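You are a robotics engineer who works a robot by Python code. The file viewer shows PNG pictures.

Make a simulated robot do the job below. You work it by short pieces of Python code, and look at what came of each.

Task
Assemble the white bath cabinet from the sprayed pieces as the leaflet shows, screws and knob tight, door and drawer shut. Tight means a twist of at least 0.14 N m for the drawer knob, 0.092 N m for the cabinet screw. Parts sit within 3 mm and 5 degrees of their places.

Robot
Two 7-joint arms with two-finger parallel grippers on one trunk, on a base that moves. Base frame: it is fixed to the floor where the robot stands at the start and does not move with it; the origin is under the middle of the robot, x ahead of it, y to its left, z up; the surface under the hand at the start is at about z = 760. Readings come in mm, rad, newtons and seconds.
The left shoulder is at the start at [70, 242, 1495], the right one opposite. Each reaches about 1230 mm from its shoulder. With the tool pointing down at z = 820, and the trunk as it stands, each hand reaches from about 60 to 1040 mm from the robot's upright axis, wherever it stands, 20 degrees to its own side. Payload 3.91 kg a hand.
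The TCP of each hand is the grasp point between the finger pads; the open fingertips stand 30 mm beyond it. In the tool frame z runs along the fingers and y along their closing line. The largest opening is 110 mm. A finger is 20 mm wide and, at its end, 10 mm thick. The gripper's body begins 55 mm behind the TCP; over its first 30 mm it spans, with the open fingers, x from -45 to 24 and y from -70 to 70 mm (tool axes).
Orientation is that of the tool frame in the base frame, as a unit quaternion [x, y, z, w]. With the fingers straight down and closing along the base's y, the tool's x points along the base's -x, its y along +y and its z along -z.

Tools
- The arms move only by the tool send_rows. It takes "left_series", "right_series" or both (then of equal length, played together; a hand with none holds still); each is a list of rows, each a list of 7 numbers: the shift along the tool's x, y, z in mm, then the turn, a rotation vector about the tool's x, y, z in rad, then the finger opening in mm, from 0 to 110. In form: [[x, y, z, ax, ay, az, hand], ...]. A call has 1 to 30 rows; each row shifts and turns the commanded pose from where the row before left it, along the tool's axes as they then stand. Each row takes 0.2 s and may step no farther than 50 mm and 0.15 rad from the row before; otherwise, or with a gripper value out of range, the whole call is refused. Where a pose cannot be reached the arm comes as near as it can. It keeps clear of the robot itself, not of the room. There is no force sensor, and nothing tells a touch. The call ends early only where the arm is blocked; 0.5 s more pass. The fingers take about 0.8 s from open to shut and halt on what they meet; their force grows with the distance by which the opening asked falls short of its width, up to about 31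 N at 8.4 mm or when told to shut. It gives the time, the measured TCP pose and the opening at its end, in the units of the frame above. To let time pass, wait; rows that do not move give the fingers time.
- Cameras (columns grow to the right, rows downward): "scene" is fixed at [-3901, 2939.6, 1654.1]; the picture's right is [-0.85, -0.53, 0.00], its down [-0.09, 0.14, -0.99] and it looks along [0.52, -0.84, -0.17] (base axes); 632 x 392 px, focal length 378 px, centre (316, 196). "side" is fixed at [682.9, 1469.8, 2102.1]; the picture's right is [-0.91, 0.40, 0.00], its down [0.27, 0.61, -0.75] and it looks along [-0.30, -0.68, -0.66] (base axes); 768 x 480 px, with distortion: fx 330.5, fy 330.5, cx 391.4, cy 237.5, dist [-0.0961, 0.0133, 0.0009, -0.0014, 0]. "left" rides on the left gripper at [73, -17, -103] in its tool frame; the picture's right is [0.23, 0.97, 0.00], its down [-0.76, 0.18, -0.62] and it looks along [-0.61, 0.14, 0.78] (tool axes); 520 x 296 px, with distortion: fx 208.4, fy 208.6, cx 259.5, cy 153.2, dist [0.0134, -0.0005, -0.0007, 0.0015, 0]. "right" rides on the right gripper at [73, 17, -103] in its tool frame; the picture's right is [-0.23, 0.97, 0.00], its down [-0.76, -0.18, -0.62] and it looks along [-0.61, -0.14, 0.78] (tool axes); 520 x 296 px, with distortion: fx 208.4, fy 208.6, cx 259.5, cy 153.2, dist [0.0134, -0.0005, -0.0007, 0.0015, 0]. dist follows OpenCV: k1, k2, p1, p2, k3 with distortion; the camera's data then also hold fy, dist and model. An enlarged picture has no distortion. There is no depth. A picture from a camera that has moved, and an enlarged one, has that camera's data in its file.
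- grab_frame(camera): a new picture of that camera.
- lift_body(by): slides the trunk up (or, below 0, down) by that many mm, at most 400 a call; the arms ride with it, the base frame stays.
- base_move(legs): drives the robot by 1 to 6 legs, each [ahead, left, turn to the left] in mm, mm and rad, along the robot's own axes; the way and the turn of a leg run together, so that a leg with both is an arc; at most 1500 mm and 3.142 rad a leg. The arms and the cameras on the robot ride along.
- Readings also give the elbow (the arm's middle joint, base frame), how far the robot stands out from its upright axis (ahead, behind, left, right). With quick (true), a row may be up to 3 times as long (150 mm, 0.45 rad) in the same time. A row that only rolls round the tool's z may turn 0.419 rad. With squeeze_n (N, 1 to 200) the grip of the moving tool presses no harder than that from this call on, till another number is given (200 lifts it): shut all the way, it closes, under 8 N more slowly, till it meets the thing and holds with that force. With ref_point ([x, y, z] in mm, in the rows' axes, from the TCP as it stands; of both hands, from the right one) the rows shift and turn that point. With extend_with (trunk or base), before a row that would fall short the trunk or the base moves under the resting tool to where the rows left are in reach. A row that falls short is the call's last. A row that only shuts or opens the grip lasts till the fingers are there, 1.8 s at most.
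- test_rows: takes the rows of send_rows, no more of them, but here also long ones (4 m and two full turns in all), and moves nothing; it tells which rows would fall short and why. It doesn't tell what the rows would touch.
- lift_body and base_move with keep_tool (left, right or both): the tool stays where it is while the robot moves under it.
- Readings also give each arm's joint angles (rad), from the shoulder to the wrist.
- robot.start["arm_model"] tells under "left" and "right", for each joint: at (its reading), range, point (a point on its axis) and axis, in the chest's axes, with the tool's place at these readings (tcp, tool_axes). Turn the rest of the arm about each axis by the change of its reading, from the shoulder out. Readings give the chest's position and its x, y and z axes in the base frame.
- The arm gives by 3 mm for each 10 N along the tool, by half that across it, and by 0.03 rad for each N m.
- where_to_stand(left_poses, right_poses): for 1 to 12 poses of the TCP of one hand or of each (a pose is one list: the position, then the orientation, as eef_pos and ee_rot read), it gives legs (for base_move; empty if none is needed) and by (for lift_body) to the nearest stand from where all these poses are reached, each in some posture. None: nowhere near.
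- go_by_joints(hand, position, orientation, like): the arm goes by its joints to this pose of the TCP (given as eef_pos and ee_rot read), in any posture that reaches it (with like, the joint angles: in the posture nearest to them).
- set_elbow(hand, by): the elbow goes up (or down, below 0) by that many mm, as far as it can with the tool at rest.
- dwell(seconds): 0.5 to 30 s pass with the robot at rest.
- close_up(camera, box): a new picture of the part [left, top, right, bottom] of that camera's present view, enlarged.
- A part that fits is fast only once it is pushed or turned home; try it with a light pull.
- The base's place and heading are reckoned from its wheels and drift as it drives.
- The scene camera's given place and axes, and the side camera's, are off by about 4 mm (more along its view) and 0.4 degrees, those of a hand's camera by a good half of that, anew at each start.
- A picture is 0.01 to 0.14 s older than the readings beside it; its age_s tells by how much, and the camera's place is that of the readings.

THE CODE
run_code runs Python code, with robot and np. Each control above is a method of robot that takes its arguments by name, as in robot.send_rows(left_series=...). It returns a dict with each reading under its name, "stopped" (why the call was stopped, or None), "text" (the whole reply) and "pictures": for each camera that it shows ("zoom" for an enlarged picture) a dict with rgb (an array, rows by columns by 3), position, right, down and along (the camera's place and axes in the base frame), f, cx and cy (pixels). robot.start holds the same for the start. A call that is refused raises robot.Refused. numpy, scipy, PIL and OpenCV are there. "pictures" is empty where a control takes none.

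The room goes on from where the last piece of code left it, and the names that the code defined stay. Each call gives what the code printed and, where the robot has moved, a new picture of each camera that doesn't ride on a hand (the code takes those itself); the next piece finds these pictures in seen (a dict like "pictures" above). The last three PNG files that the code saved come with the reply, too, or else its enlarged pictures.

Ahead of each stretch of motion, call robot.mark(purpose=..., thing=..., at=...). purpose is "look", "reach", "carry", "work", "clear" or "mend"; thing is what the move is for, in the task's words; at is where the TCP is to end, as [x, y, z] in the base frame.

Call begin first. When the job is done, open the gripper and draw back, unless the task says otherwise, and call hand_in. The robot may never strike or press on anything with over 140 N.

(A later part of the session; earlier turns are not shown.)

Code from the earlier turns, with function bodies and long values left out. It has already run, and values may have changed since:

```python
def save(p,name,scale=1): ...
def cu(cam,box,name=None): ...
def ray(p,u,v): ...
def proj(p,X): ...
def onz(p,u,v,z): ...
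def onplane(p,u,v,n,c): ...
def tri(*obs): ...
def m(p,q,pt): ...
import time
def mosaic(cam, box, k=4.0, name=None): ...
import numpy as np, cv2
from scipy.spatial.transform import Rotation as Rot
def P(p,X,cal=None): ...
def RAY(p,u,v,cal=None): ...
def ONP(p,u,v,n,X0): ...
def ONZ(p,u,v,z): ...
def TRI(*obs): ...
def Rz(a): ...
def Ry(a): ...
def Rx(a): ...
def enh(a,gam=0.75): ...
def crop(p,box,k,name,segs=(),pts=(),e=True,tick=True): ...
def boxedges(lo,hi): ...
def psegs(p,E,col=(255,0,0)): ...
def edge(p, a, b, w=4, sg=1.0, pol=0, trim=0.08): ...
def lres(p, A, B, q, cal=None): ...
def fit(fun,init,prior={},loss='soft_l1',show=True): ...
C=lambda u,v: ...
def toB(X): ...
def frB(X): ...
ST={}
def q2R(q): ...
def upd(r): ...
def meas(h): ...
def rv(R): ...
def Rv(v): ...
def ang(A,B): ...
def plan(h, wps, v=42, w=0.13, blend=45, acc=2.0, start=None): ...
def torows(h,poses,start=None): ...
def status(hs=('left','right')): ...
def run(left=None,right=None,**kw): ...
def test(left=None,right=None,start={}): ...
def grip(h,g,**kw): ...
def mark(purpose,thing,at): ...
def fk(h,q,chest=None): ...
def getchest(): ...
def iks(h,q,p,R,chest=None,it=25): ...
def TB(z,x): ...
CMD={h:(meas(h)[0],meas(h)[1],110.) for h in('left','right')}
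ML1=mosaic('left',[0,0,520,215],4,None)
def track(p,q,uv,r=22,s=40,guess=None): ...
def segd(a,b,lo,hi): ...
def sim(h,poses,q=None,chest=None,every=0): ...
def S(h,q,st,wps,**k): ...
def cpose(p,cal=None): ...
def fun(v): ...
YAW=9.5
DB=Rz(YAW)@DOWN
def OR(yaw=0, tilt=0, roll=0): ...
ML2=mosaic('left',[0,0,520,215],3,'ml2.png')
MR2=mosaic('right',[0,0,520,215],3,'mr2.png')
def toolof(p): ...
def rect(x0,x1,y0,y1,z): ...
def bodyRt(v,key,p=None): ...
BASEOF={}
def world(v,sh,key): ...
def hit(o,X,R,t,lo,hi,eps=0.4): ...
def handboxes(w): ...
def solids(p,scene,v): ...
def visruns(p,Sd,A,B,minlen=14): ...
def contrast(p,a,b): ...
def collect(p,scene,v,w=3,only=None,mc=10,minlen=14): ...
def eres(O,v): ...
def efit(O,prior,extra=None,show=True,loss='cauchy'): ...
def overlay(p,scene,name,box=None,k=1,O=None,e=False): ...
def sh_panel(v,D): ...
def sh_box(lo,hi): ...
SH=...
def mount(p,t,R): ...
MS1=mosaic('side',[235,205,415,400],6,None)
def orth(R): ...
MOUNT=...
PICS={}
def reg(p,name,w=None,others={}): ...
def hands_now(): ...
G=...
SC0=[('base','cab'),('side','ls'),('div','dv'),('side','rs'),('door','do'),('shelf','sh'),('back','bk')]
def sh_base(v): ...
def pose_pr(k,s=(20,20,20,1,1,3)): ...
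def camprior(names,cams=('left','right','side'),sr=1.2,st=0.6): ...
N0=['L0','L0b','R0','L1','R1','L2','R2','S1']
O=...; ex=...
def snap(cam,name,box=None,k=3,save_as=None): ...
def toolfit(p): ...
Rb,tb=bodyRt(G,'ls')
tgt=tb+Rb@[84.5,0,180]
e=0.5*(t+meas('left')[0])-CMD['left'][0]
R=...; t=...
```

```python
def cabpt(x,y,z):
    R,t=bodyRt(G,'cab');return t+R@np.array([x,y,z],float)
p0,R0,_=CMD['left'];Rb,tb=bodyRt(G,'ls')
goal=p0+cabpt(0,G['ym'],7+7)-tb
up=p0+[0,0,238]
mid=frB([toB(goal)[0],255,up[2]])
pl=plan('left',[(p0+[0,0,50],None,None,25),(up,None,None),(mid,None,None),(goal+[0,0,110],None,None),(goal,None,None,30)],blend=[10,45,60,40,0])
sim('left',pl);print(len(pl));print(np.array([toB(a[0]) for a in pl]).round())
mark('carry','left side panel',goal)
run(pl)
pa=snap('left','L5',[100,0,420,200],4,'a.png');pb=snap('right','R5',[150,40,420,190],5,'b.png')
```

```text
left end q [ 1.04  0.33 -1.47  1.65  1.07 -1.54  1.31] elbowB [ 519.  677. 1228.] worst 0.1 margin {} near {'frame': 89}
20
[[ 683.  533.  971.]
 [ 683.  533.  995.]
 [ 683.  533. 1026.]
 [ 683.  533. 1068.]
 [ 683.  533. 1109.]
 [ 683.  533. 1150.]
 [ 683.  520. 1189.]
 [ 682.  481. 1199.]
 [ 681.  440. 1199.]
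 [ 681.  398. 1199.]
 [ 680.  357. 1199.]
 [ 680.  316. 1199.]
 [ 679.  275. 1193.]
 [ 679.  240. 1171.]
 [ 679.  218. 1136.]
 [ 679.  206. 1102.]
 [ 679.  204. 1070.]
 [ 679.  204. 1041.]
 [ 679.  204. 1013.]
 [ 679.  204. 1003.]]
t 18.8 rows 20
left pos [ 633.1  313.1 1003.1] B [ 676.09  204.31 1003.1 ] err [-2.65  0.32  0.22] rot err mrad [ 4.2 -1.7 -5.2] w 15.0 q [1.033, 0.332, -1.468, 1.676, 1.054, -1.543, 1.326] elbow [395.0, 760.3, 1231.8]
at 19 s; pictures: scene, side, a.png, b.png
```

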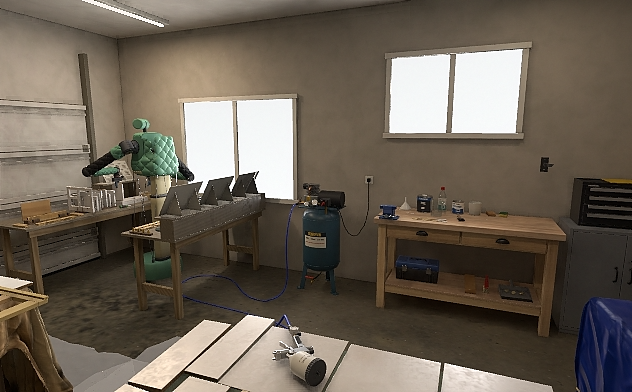

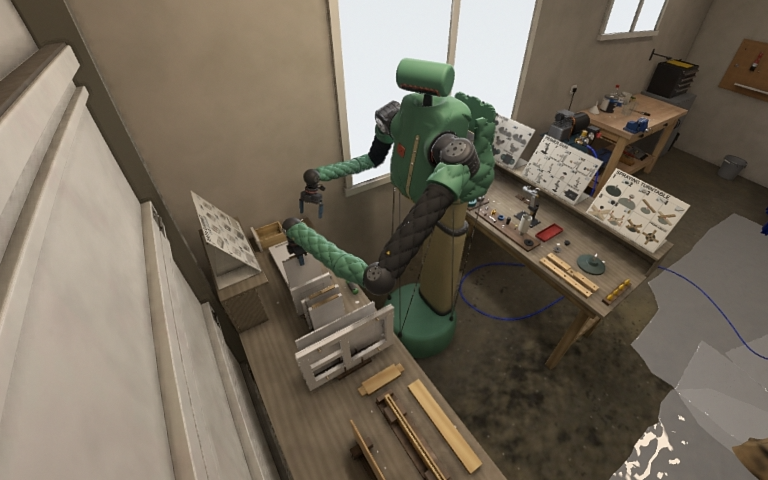

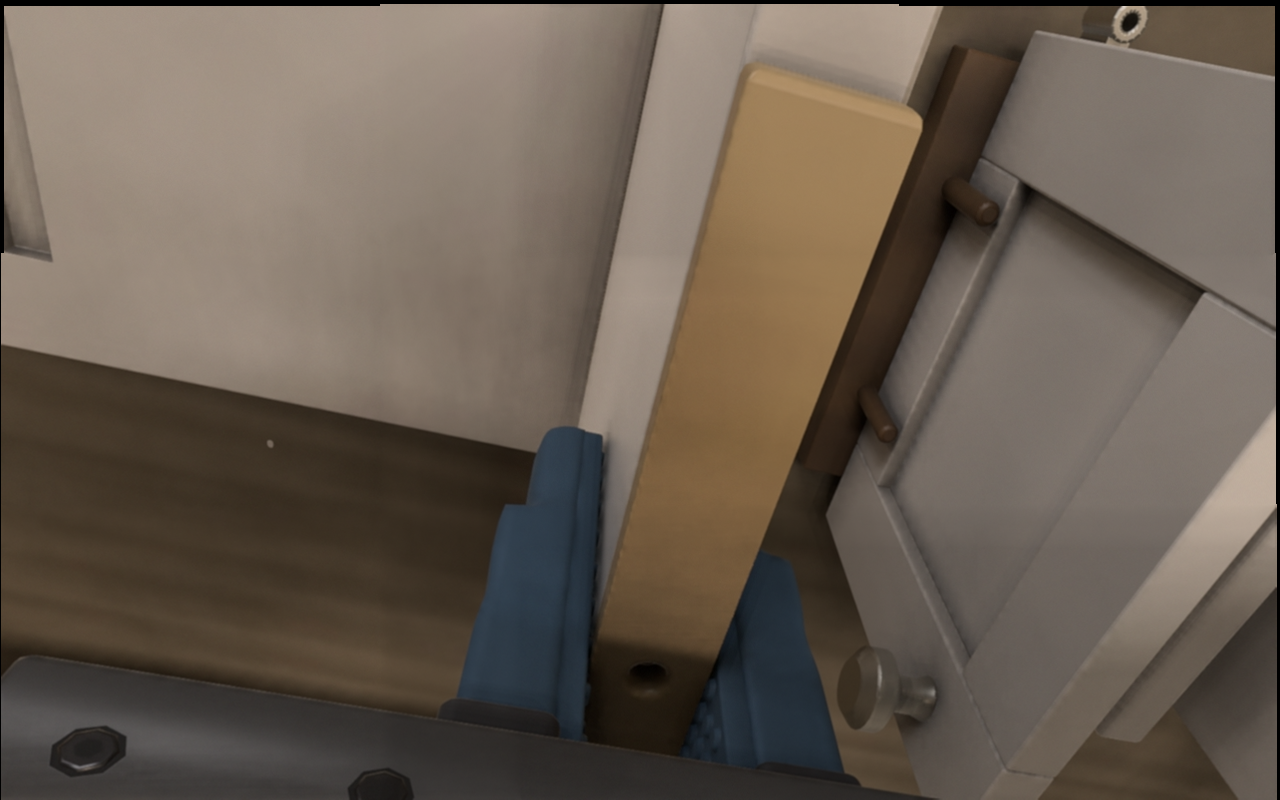

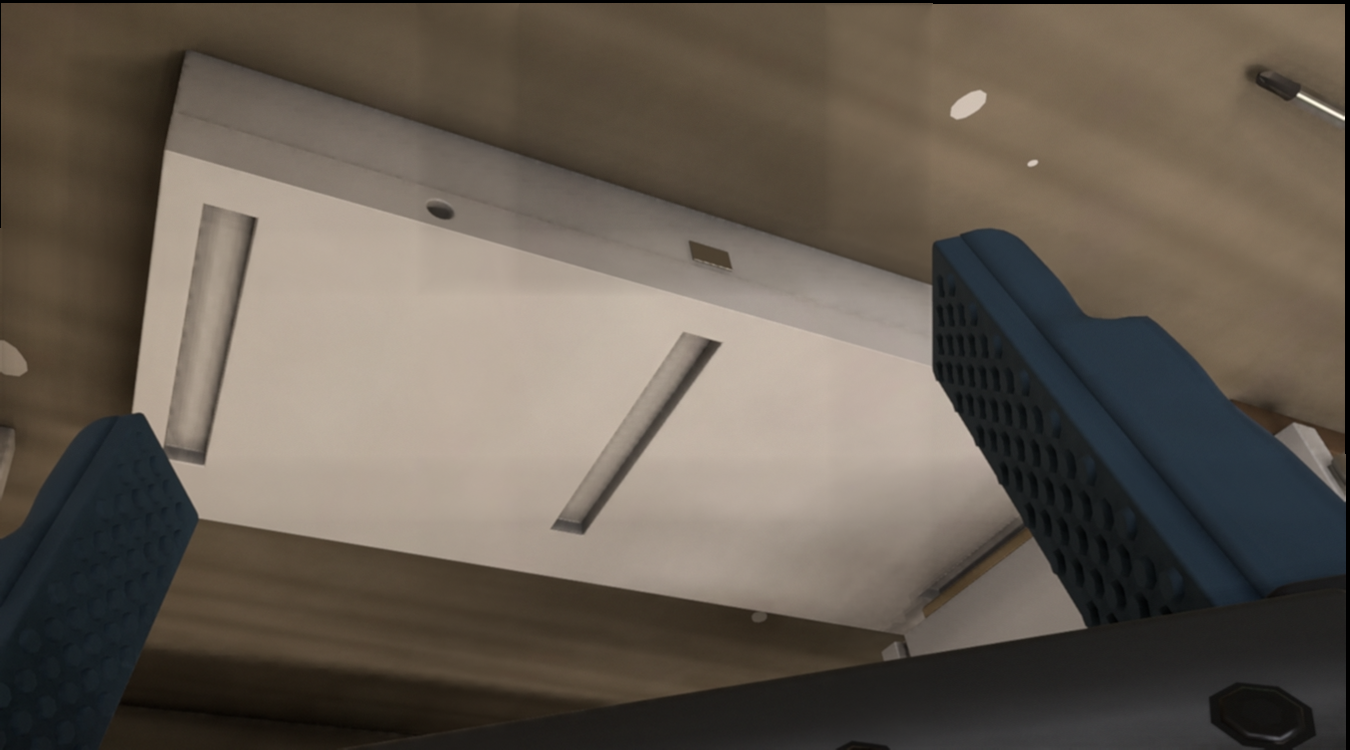

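```python
def sh_panel(v,D):
    T,H,tl,c=v['T'],v['H'],v['tl'],v['c'];t0,t1=v['t0'],v['t1']
    E=list(boxedges([0,-T/2,0],[D,T/2,H]))
    E+=rect(t0,t1,-T/2,T/2,H+tl-c)+rect(t0,t1,-T/2,T/2,-tl+c)+rect(t0+c,t1-c,-T/2+c,T/2-c,H+tl)
    E+=[([x,y,-tl+c],[x,y,0]) for x in(t0,t1) for y in(-T/2,T/2)]
    return [([0,-T/2,0],[D,T/2,H]),([t0,-T/2,-tl+c],[t1,T/2,H+tl-c]),([t0+c,-T/2+c,-tl],[t1-c,T/2-c,H+tl])],E
G['c']=1.3;G['tl']=7.3
def relpose(a,b):
    Ra,ta=bodyRt(G,a);Rb,tb=bodyRt(G,b);return Rb.T@(ta-tb),np.degrees(rv(Rb.T@Ra))
G['ls5']=np.r_[toB(cabpt(0,G['ym'],14)),0,0,0.2];G['ls4']=G['ls'].copy()
def sub(sc,**m): return [(s,m.get(k,k)) for s,k in sc if m.get(k,k)]
SCN={n:SC0 for n in N0};SCN['L3']=SC0;SCN['L4']=sub(SC0,ls='ls4');SCN['L5']=SCN['R5']=sub(SC0,ls='ls5')
names=list(SCN)
for it,w in enumerate((7,4,2)):
    O=[]
    for n in names: O+=collect(PICS[n],SCN[n],G,w=w if n in('L3','L4','L5','R5') else 2)
    pr=camprior(names,sr=2);pr['drift']=([3.7,3.4,8],[1,1,2])
    for k in 'D Dd W Hb ym yd m0 m1 mw T H tl c t0 t1 doT doW doH shT shA shB bkW bkT bkH'.split(): pr[k]=(G[k],3)
    pr['W']=(400,0.3);pr['H']=(200,.3);pr['D']=(170,.4)
    for k in('ls','dv','rs','do','sh','bk'): pr[k]=(G[k]*[1,1,1,0,0,0],[20,20,20,.1,.05,2])
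    pr['ls4']=(G['ls'].copy(),[1,1,.5,.4,.2,.4]);pr['ls5']=(np.r_[toB(cabpt(0,G['ym'],14)),0,0,0.2],[4,4,2,.6,.6,.6])
    pr['cab']=(G['cab']*[1,1,1,0,0,0],[20,20,20,.03,.03,2])
    efit(O,pr,ex,show=it==2)
print(relpose('ls5','cab'))
overlay(PICS['L5'],SCN['L5'],'a.png',O=O);overlay(PICS['R5'],SCN['R5'],'b.png',box=[840,470,1120,680],k=4,O=O)
```

```text
left [1.66, 1.41, 0.82, 0.72, -1.76, -1.67] +- [1.0, 1.11, 1.16, 0.77, 0.77, 0.77]
right [-0.71, 1.68, 0.68, 2.23, -0.57, 3.59] +- [1.75, 1.82, 1.32, 0.93, 0.92, 1.01]
side [-5.04, 2.33, -2.07, 0.52, -0.03, -2.72] +- [0.89, 1.14, 1.41, 1.85, 1.56, 2.24]
dp_L0 [0.57, 0.6, -1.02, -0.16, -0.17, 0.16] +- [0.89, 0.98, 1.15, 0.42, 0.41, 0.29]
dp_L0b [0.64, 0.69, -0.57, -0.1, -0.23, 0.01] +- [1.08, 1.22, 1.18, 0.44, 0.43, 0.43]
dp_R0 [1.1, -1.09, -0.1, 0.29, 0.32, 0.07] +- [1.85, 1.91, 1.47, 0.57, 0.57, 0.57]
dp_L1 [-0.25, 0.78, -0.3, -0.49, 0.21, 0.64] +- [0.87, 0.97, 0.91, 0.34, 0.34, 0.28]
dp_R1 [-1.32, -1.13, -0.34, 0.32, -0.41, 0.06] +- [1.9, 1.87, 1.39, 0.57, 0.6, 0.57]
dp_L2 [0.81, -1.51, 0.94, 0.13, 0.26, -0.19] +- [0.98, 1.32, 1.0, 0.34, 0.32, 0.3]
dp_R2 [-1.07, 1.09, 1.67, 0.0, 0.56, -0.41] +- [1.43, 1.56, 1.51, 0.49, 0.62, 0.57]
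dp_L3 [0.45, 0.96, 1.25, -0.12, 0.09, -0.1] +- [1.03, 1.61, 1.09, 0.33, 0.3, 0.28]
dp_L4 [-0.5, 0.64, 0.75, 0.34, 0.17, -0.31] +- [1.12, 1.28, 1.16, 0.33, 0.31, 0.28]
dp_L5 [-1.03, -1.69, -0.9, 0.05, -0.25, -0.08] +- [1.15, 1.34, 1.04, 0.42, 0.42, 0.32]
dp_R5 [0.29, 0.53, -0.57, -0.47, -0.68, -0.1] +- [1.4, 1.47, 1.33, 0.55, 0.64, 0.5]
drift [3.72, 3.23, 8.56] +- [0.49, 0.47, 1.05]
D 169.7 +- 0.16
Dd 154.3 +- 0.42
W 399.87 +- 0.28
Hb 50.27 +- 0.29
ym 179.97 +- 0.14
yd -19.99 +- 0.17
m0 14.47 +- 0.11
m1 135.15 +- 0.17
mw 15.6 +- 0.08
T 14.87 +- 0.04
H 199.93 +- 0.24
tl 6.99 +- 0.06
c 0.82 +- 0.02
t0 14.73 +- 0.07
t1 134.52 +- 0.17
doT 15.09 +- 0.08
doW 189.97 +- 0.25
doH 185.47 +- 0.3
shT 14.74 +- 0.11
shA 151.42 +- 0.25
shB 150.86 +- 0.34
bkW 354.3 +- 1.03
bkT 5.94 +- 0.08
bkH 198.39 +- 0.51
ls [595.53, 533.52, 782.64, -0.01, 0.03, 0.22] +- [0.88, 0.75, 0.6, 0.05, 0.04, 0.08]
dv [605.64, 481.2, 782.27, -0.06, 0.05, 0.15] +- [0.86, 0.75, 0.6, 0.05, 0.04, 0.08]
rs [595.86, 429.08, 782.63, -0.05, 0.01, 0.2] +- [0.84, 0.76, 0.6, 0.05, 0.03, 0.08]
do [591.96, 325.13, 775.6, 0.02, -0.04, 0.18] +- [0.83, 0.75, 0.61, 0.05, 0.04, 0.07]
sh [605.43, 377.22, 775.61, 0.04, -0.02, 0.32] +- [0.83, 0.76, 0.64, 0.06, 0.04, 0.09]
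bk [680.28, 586.09, 776.22, 0.02, 0.0, 0.27] +- [1.03, 0.81, 0.79, 0.08, 0.04, 0.09]
ls4 [596.17, 533.23, 783.05, 0.1, 0.04, 0.34] +- [0.85, 0.74, 0.49, 0.08, 0.18, 0.12]
ls5 [590.59, 203.96, 824.46, 0.42, 0.28, 0.01] +- [1.68, 0.78, 0.94, 0.08, 0.42, 0.12]
cab [592.14, 24.01, 810.29, -0.0, -0.01, 0.19] +- [0.84, 0.75, 0.65, 0.03, 0.03, 0.07]
rms 1.25 max 7.64
(array([ -0.94, 179.96,  14.17]), array([ 0.42,  0.28, -0.18]))
at 19 s; pictures: a.png, b.png
```

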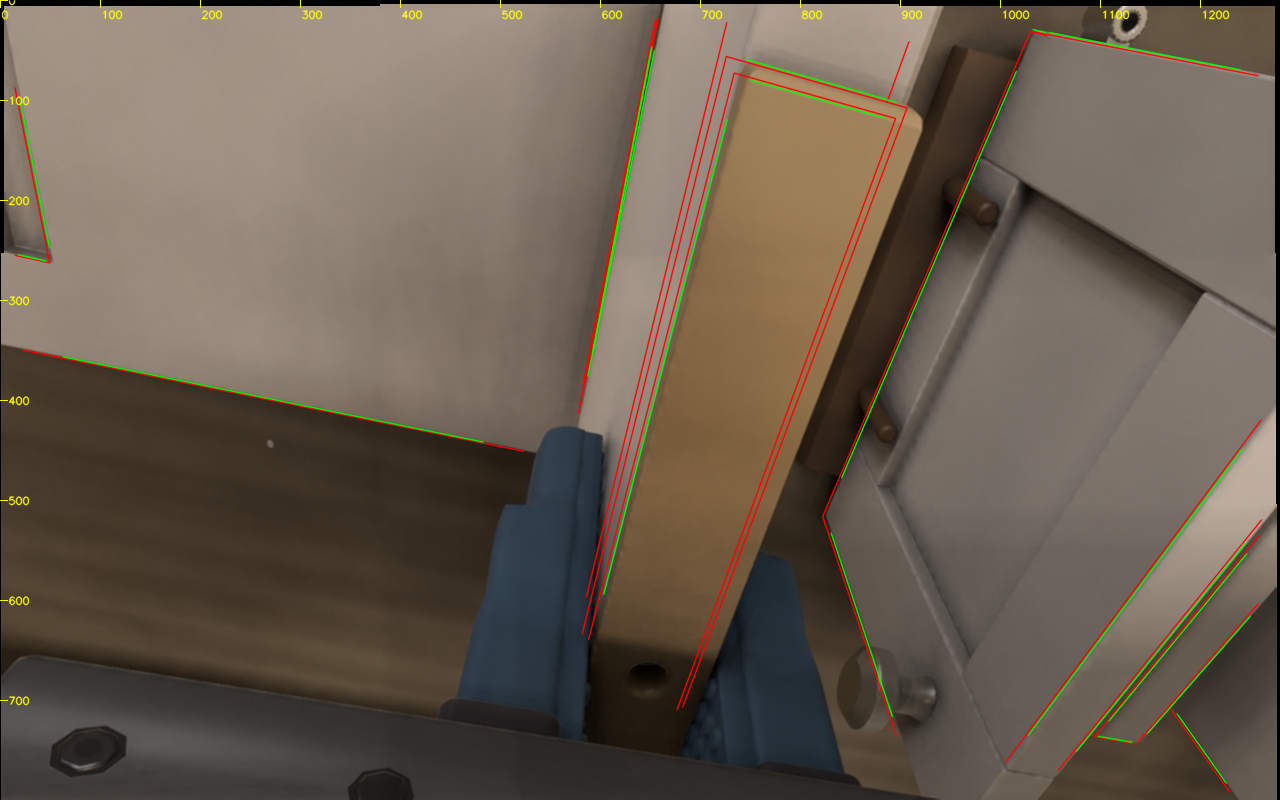

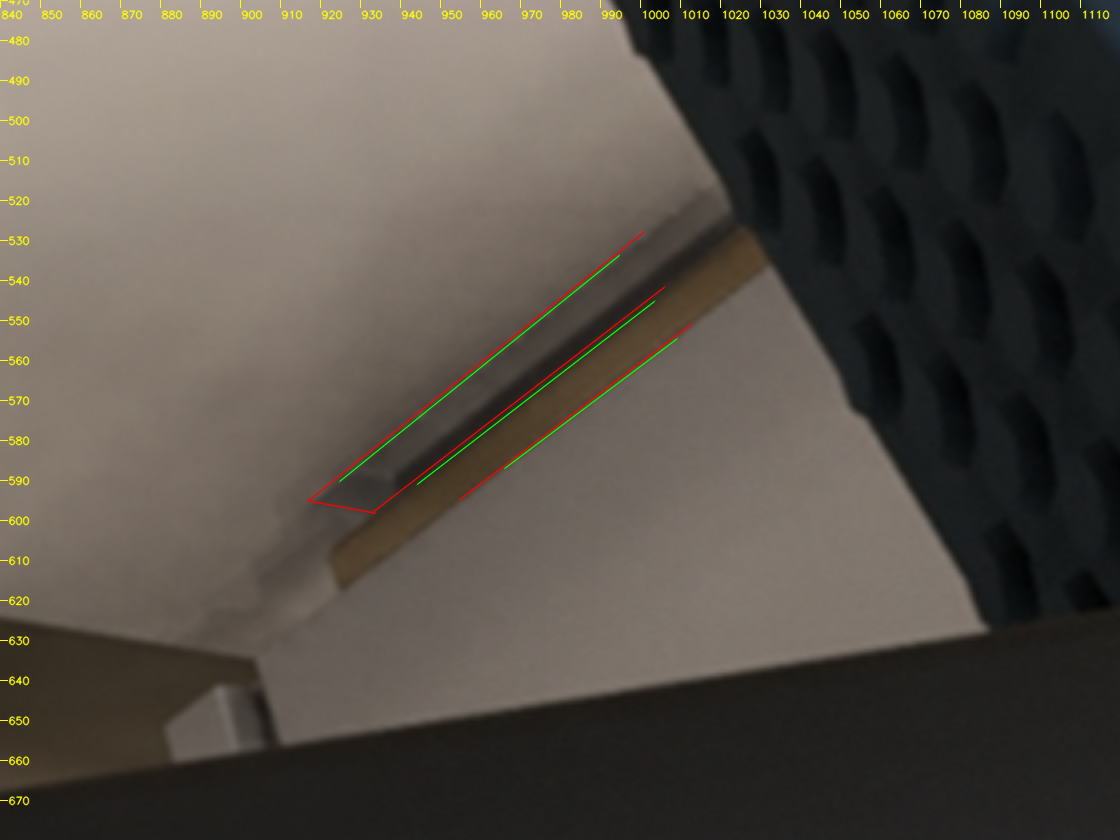

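```python
def handboxes(w):
    h=w/2;B=[([-47,-68,-100],[21,68,-56])]
    B+=[([-11,h-0.5,-56],[11,h+11,31]),([-11,-h-11,-56],[11,-h+0.5,31]),([-11,h-0.5,-56],[11,h+16,6]),([-11,-h-16,-56],[11,-h+0.5,6]),([-14,h-0.5,-60],[14,h+20,-42]),([-14,-h-20,-60],[14,-h+0.5,-42])]
    return B
def setpose(key,R,t):
    b=BASEOF.get(key)
    if isinstance(b,str):
        R0,t0=bodyRt(G,b);Rl=R0.T@R;tl=R0.T@(t-t0)
    else:
        Rl=Rz(YAW).T@R@(b.T if b is not None else np.eye(3));tl=toB(t)
    e=Rot.from_matrix(Rl).as_euler('ZYX',degrees=True);G[key]=np.r_[tl,e[2],e[1],e[0]]
def carry(key0,p0,key1,p1):
    # same place before the camera as in an earlier picture
    o0,R0=cpose(p0,G);o1,R1=cpose(p1,G);R,t=bodyRt(G,key0);setpose(key1,R1@R0.T@R,o1+R1@R0.T@(t-o0))
def pres(PT,v):
    out=[]
    for p,key,X,uv,s in PT:
        R,t=bodyRt(v,key);X=X(v) if callable(X) else X
        out.append((P(p,t+R@np.array(X,float),v)-uv)/s)
    return out
_P=P
def sync():
    for n,p in PICS.items(): p['dp']=np.array(G['dp_'+n])
sync()
carry('ls4',PICS['L4'],'ls5',PICS['L5']);print(G['ls5'],relpose('ls5','cab'))
overlay(PICS['L4'],SCN['L4'],'a.png',box=[660,0,1060,580],k=1.7);overlay(PICS['L5'],SCN['L5'],'b.png',box=[540,0,960,760],k=1.3)
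crop(PICS['L5'],[560,0,700,440],2.4,'c.png')
```

```text
[592.38 204.42 823.26   0.09  -0.05   0.06] (array([  0.85, 180.41,  12.97]), array([ 0.09, -0.04, -0.13]))
at 19 s; pictures: a.png, b.png, c.png
```

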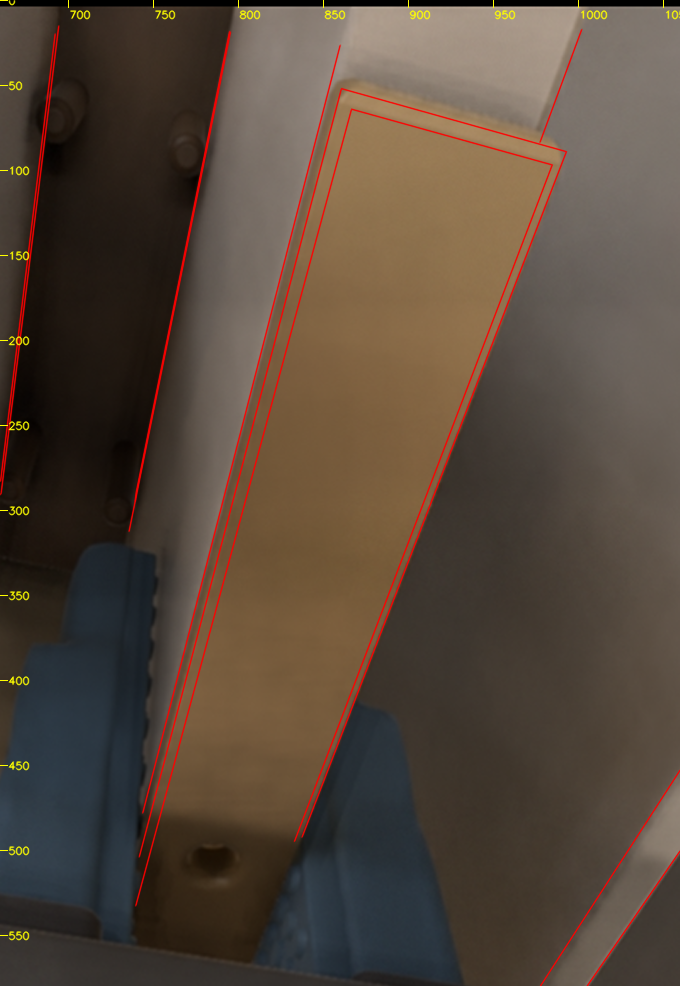

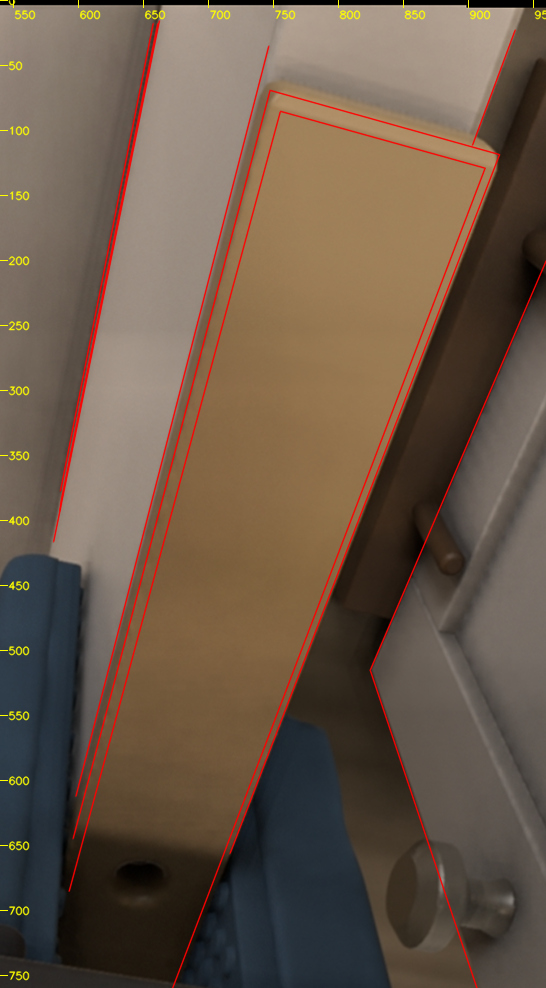

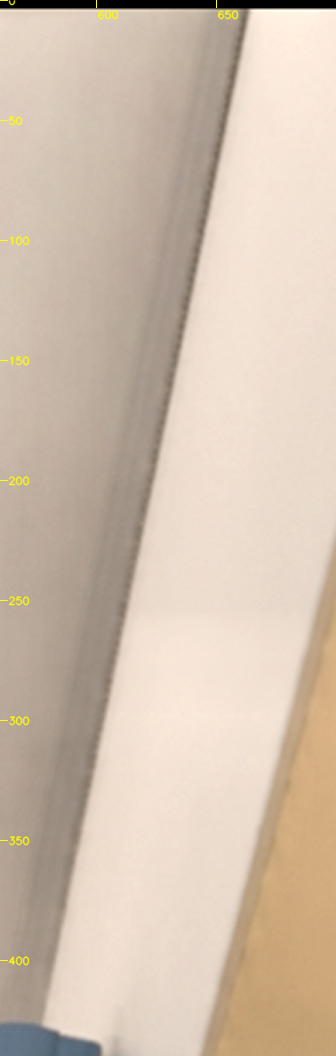

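```python
def sh_panel(v,D):
    T,H,tl,c,cz=v['T'],v['H'],v['tl'],v['c'],v['cz'];t0,t1=v['t0'],v['t1']
    E=list(boxedges([0,-T/2,0],[D,T/2,H]))
    E+=rect(t0,t1,-T/2,T/2,H+tl-cz)+rect(t0,t1,-T/2,T/2,-tl+cz)+rect(t0+c,t1-c,-T/2+c,T/2-c,H+tl)
    E+=[([x,y,-tl+cz],[x,y,0]) for x in(t0,t1) for y in(-T/2,T/2)]
    return [([0,-T/2,0],[D,T/2,H]),([t0,-T/2,-tl+cz],[t1,T/2,H+tl-cz]),([t0+c,-T/2+c,-tl],[t1-c,T/2-c,H+tl])],E
G['cz']=1.2;G['c']=0.9
def local(names,scenes,keys,PT=(),ws=(3,2),cabs=(3,3,1,.02,.02,.3),extra_pr={},sr=3,st=1.2,show=False,only=None,extra=None,mc=10):
    # fit of the named poses; each picture may shift a little
    pr={k:(np.array(G[k]).copy(),np.array(s,float)) for k,s in keys.items()};pr.update(extra_pr)
    for n in names: pr['dp_'+n]=(0,[sr]*3+[st]*3) if PICS[n]['cam'] in MOUNT else (0,[.5]*3+[1.]*3)
    for i,w in enumerate(ws):
        O=[]
        for n,sc in zip(names,scenes): O+=collect(PICS[n],sc,G,w=w,only=only,mc=mc)
        efit(O,pr,lambda v:pres(PT,v)+(extra(v) if extra else []),show=show and i==len(ws)-1);sync()
    return O
R5=PICS['R5']
PT=[(R5,'ls5',[134.8,-7.45,-5.8],(922,608),1.2),(R5,'ls5',[134.8,-7.45,0],(924.5,617.5),1.0),(R5,'cab',[135.2,172.2,0],(917,594),1.2),(R5,'ls5',[169.8,-7.45,0],(903,634),1.2)]
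O=local(['L5','R5'],[SCN['L5']]*2,{'ls5':[1.5,1.5,1.5,.3,.3,.3]},PT,show=True)
print(relpose('ls5','cab'),np.array(pres(PT,G)))
overlay(R5,SCN['R5'],'b.png',box=[840,470,1120,680],k=4,O=O)
```

```text
ls5 [591.54, 204.02, 824.06, 0.09, 0.09, -0.02] +- [0.39, 0.18, 0.28, 0.06, 0.12, 0.07]
dp_L5 [-0.26, -2.19, -0.85, -0.02, -0.81, 0.03] +- [0.86, 1.17, 0.63, 0.36, 0.32, 0.15]
dp_R5 [1.21, 0.19, 0.08, -0.48, -1.11, -0.31] +- [0.93, 1.25, 0.65, 0.4, 0.35, 0.47]
rms 2.5 max 18.71
(array([  0.01, 180.02,  13.76]), array([ 0.09,  0.1 , -0.22])) [[ -0.37   0.38]
 [  0.24   0.95]
 [  0.01   1.53]
 [-18.71  15.06]]
at 19 s; pictures: b.png
```

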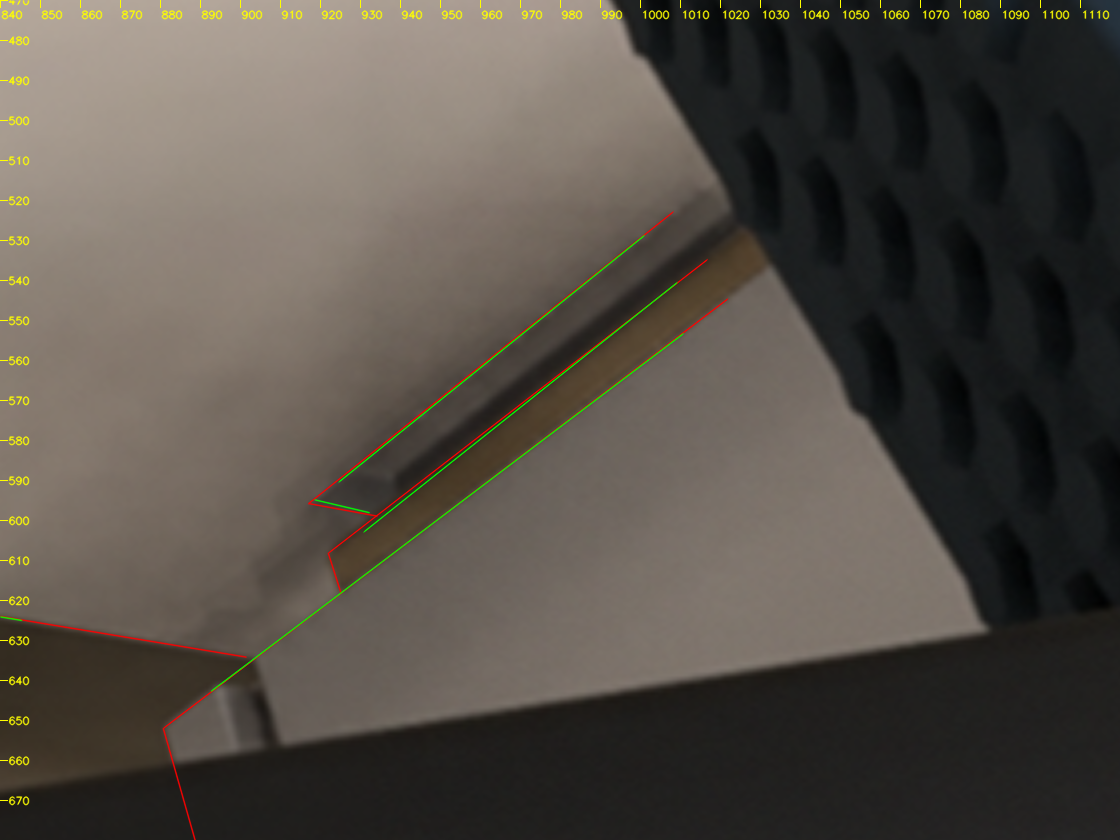

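```python
def corrected(h,key,Rt,tt,base=None):
    # commanded pose that brings body key (held in hand h) to the pose Rt,tt
    R,t=bodyRt(G,key);p,S,g=base or CMD[h];D=Rt@R.T
    return tt+D@(p-t),D@S
Rc,tc=bodyRt(G,'cab')
p1,S1=corrected('left','ls5',Rc,cabpt(0.2,180,9));print(toB(p1-CMD['left'][0]),np.degrees(rv(S1@CMD['left'][1].T)))
mark('work','left side panel',p1-[0,0,9])
run(plan('left',[(p1,S1,None,5),(p1-[0,0,13],None,None,4)],blend=1))
pa=snap('left','L6',[100,0,420,200],4,None);pb=snap('right','R6',[150,40,420,190],5,None)
G['ls6']=np.r_[toB(cabpt(0.2,180,0)),0,0,0.2]
SCN['L6']=SCN['R6']=sub(SC0,ls='ls6')
overlay(pb,SCN['R6'],'b.png',box=[840,470,1120,680],k=4)
t,R=toolof(pa);print(toB(t))
```

```text
[-0.11  0.59 -4.62] [-0.07 -0.11  0.22]
t 20.1 rows 5
left pos [633.6 313.7 990.8] B [676.69 204.82 990.8 ] err [-1.95  0.36  5.54] rot err mrad [-0.8  1.7  1.1] w 15.0 q [1.028, 0.332, -1.478, 1.66, 1.049, -1.52, 1.326] elbow [395.2, 759.8, 1228.3]
[677.29 204.06 990.05]
at 20 s; pictures: scene, side, b.png
```

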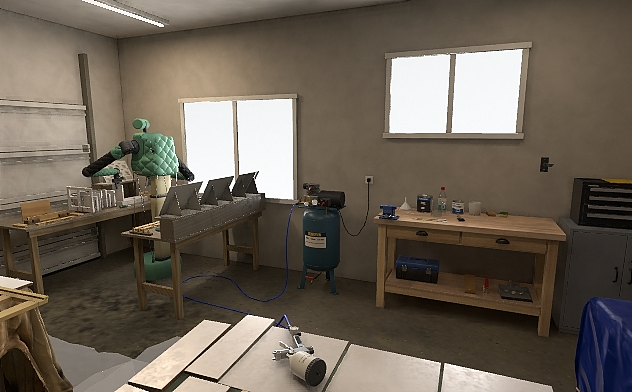

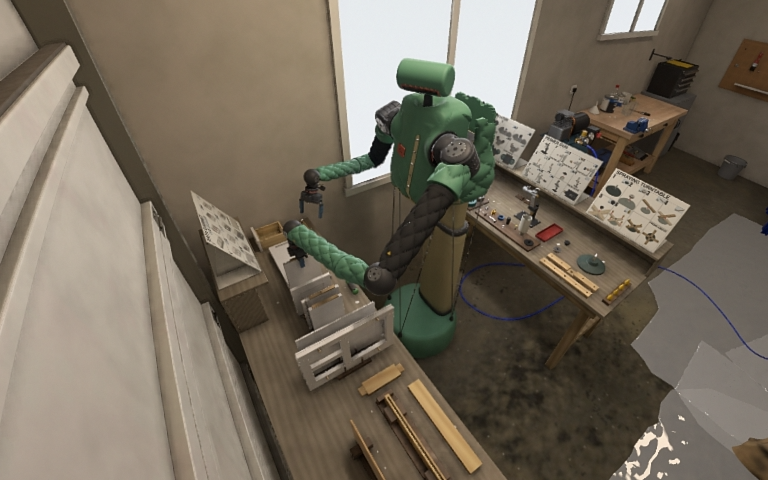

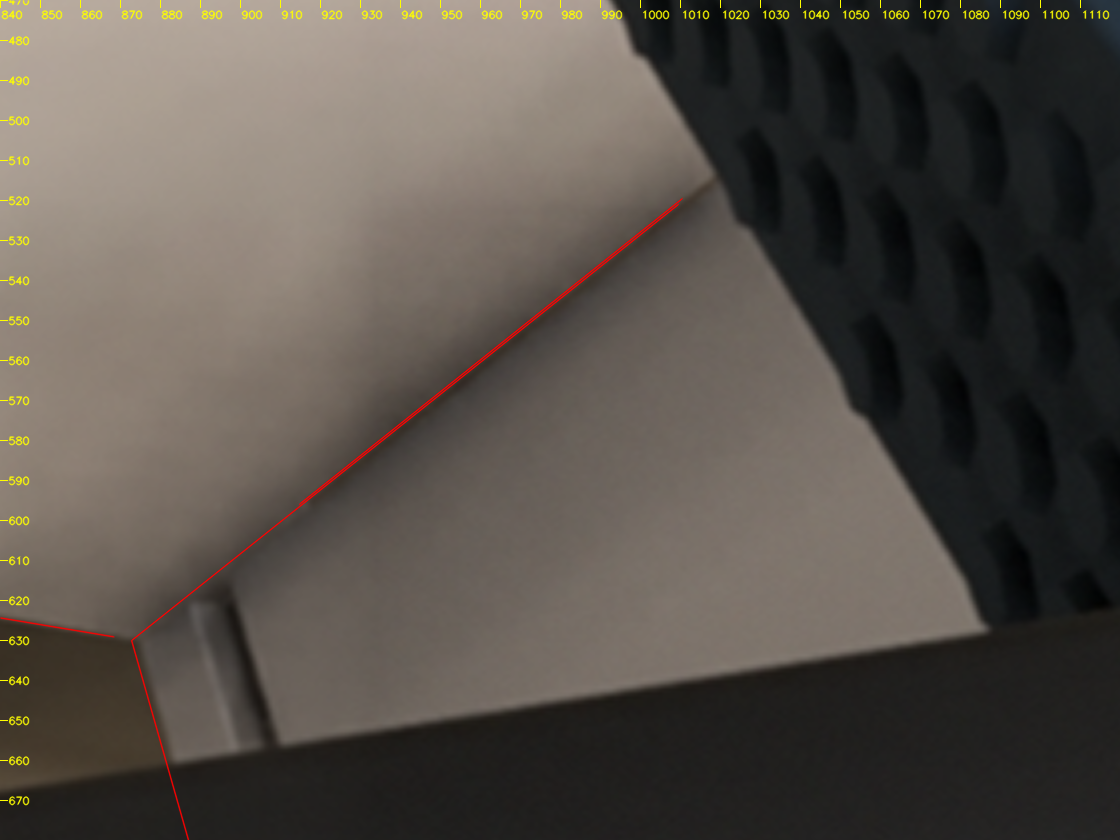

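```python
L6=PICS['L6'];R6=PICS['R6'];G['dp_R6']=G['dp_R5'].copy();sync()
O=local(['L6'],[[s for s in SCN['L6'] if s[1]!='ls6']+[('side','ls6')]],{},only=['cab','do','sh'])
carry('ls5',PICS['L5'],'ls6',L6);print(relpose('ls6','cab'))
overlay(L6,SCN['L6'],'a.png');crop(R6,[850,490,1040,670],5,'b.png')
```

```text
(array([  0.13, 179.5 ,   1.14]), array([-0.17,  0.11,  0.18]))
at 20 s; pictures: a.png, b.png
```

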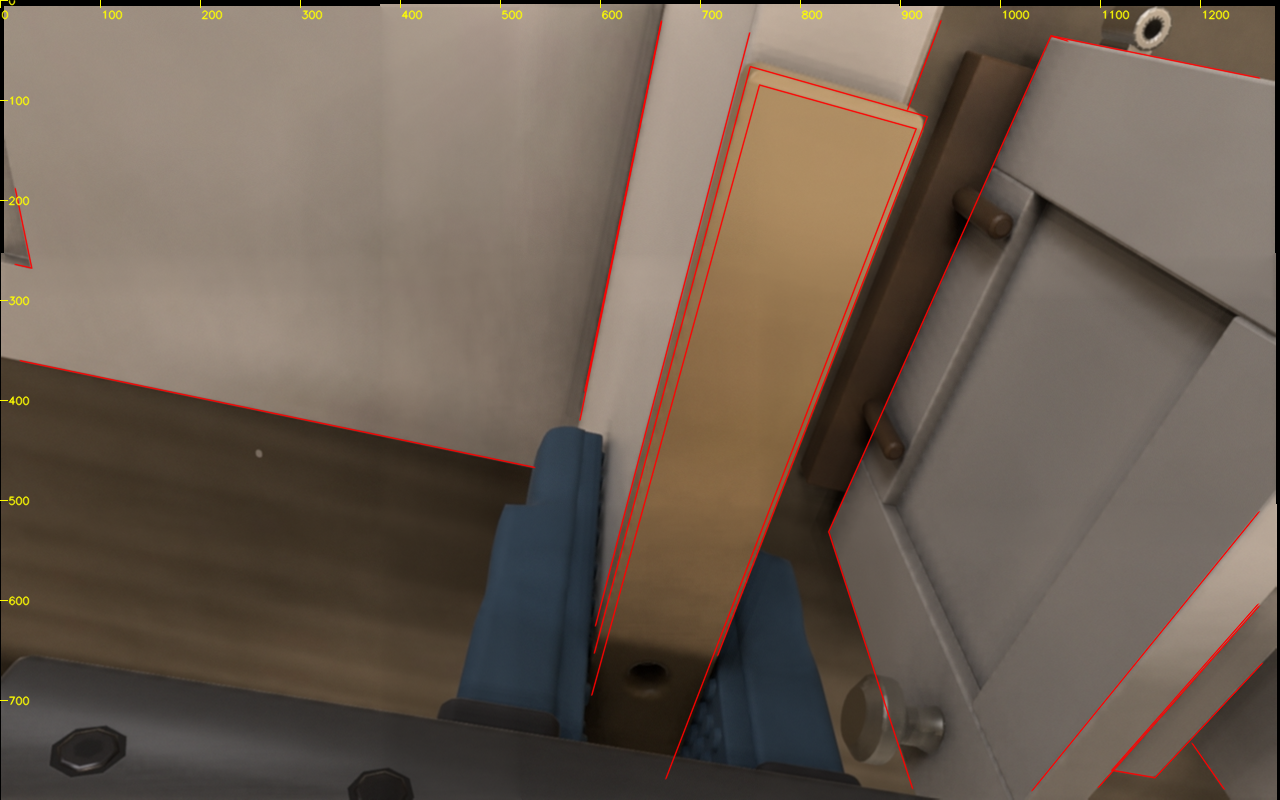

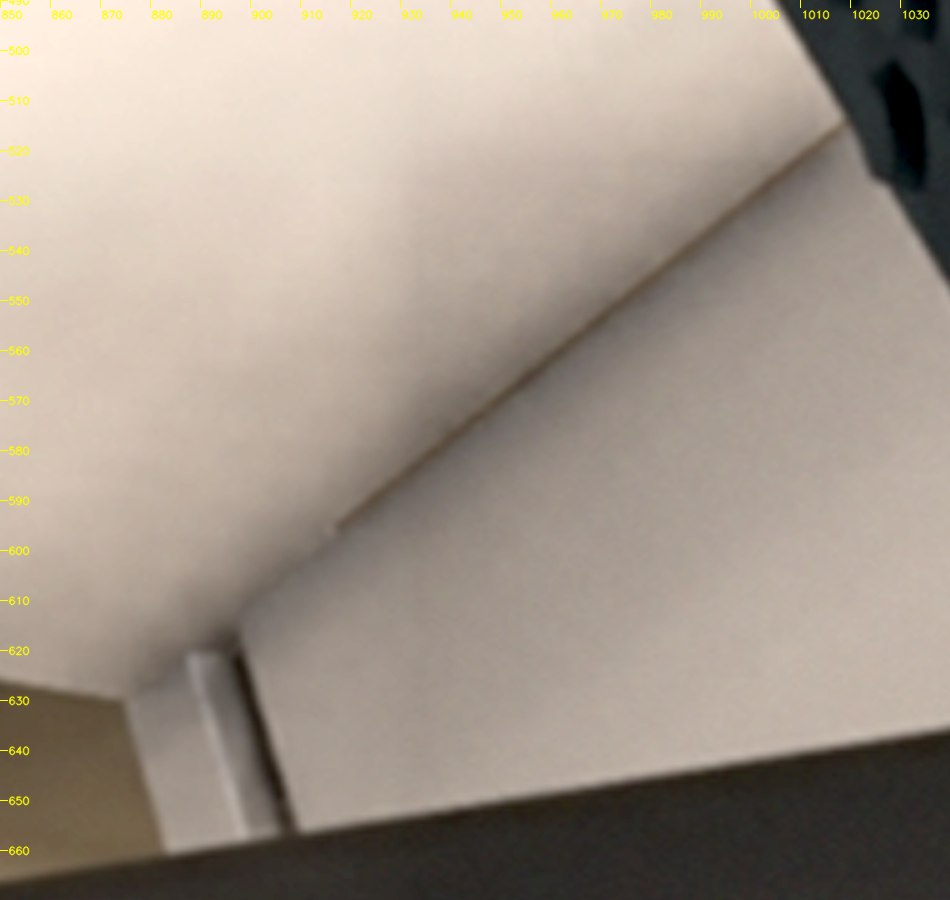

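```python
p,S_,g=CMD['left']
run(plan('left',[(p-[0,0,6],None,None,4)]))
L7=snap('left','L7',[100,0,420,200],4,None);R7=snap('right','R7',[150,40,420,190],5,None)
G['ls7']=G['ls6'].copy();SCN['L7']=sub(SC0,ls='ls7')
O=local(['L7'],[SCN['L7']],{},only=['cab','do','sh'])
carry('ls5',PICS['L5'],'ls7',L7);print(relpose('ls7','cab'))
crop(R7,[850,490,1040,670],5,'b.png');overlay(L7,SCN['L7'],'a.png',box=[540,0,960,760],k=1)
```

```text
t 20.7 rows 2
left pos [633.7 313.4 990.8] B [676.74 204.51 990.8 ] err [-1.85  0.06 11.54] rot err mrad [1.2 1.9 1.1] w 15.0 q [1.026, 0.33, -1.478, 1.655, 1.049, -1.52, 1.323] elbow [396.2, 756.8, 1226.2]
(array([  0.17, 179.45,   1.11]), array([-0.09,  0.11,  0.18]))
at 21 s; pictures: scene, side, b.png, a.png
```

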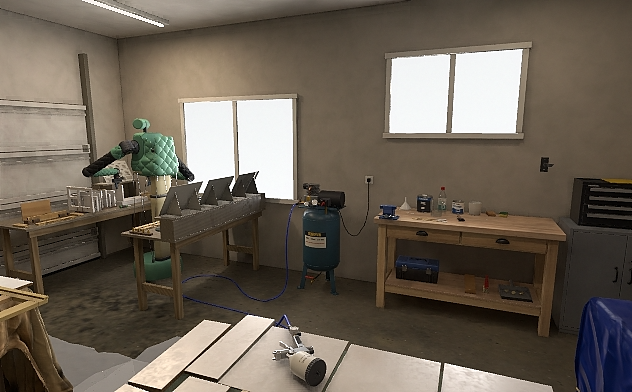

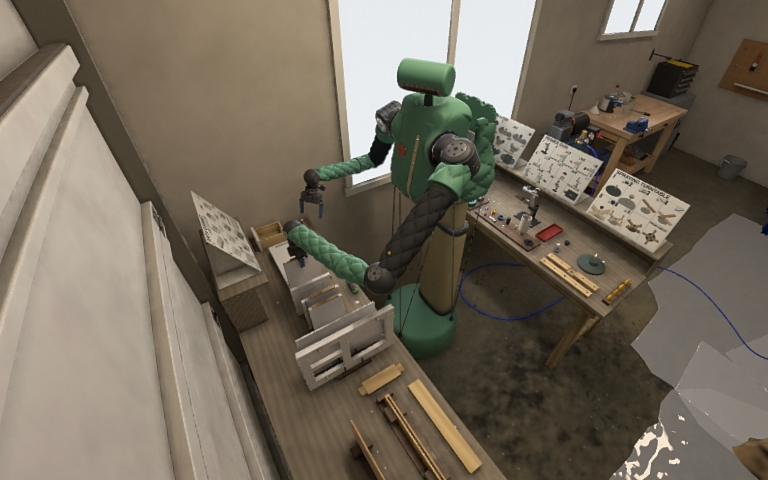

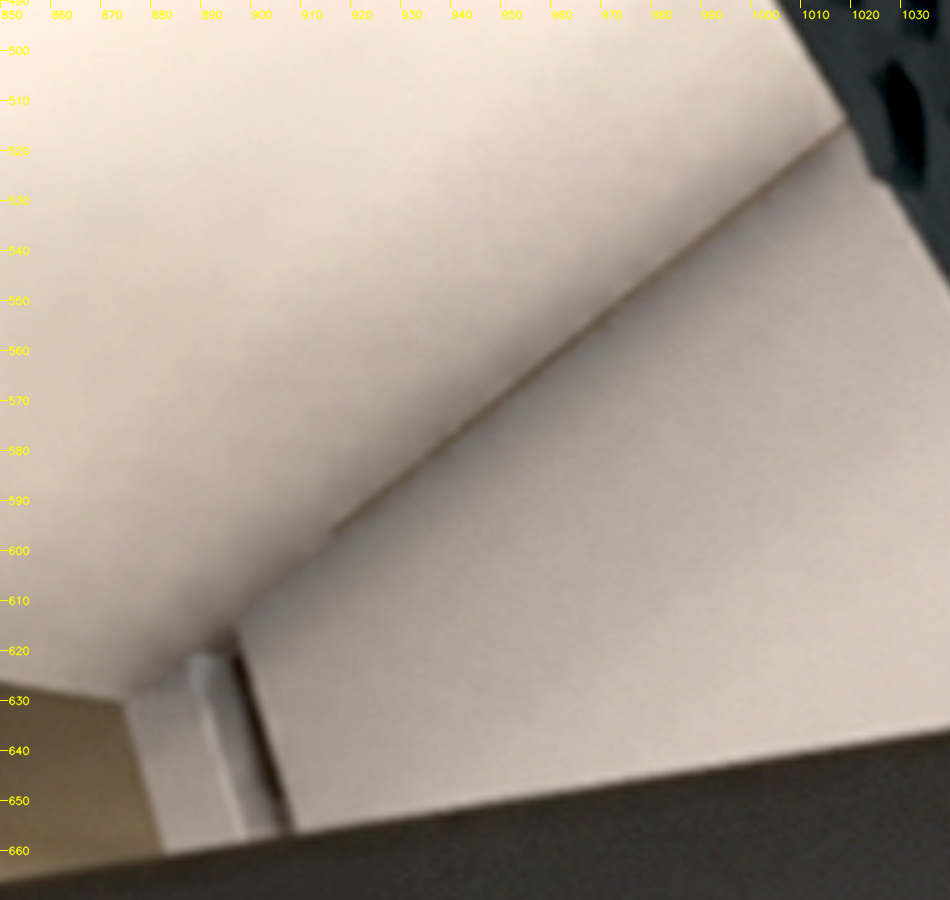

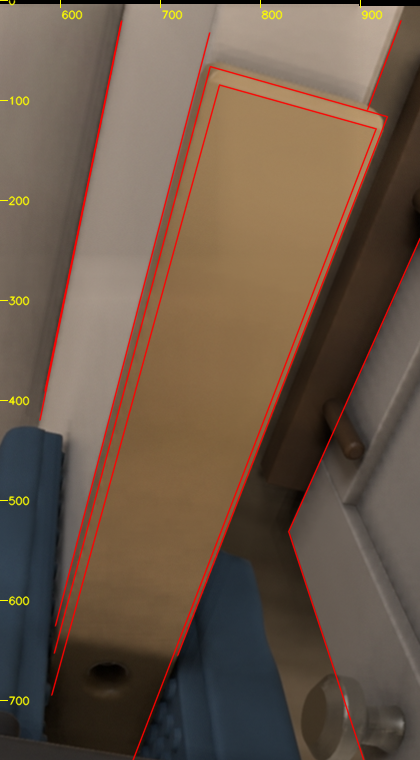

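```python
p,S_,g=CMD['left']
run(plan('left',[([p[0],p[1],991.4],None,None,8)]))
R8=snap('right','R8',[150,40,420,190],5,None)
crop(R8,[850,490,1040,670],5,'b.png')
print(toB(toolof(dict(robot.grab_frame(camera='left')['pictures']['left'],cam='left'))[0]))
```

```text
t 21.6 rows 2
left pos [633.8 313.8 992.3] B [676.9  204.89 992.3 ] err [-1.75  0.46  0.9 ] rot err mrad [-4.6 -0.6 -0.8] w 15.0 q [1.026, 0.335, -1.475, 1.669, 1.047, -1.522, 1.33] elbow [394.9, 761.7, 1227.8]
[677.63 205.   991.82]
at 22 s; pictures: scene, side, b.png
```

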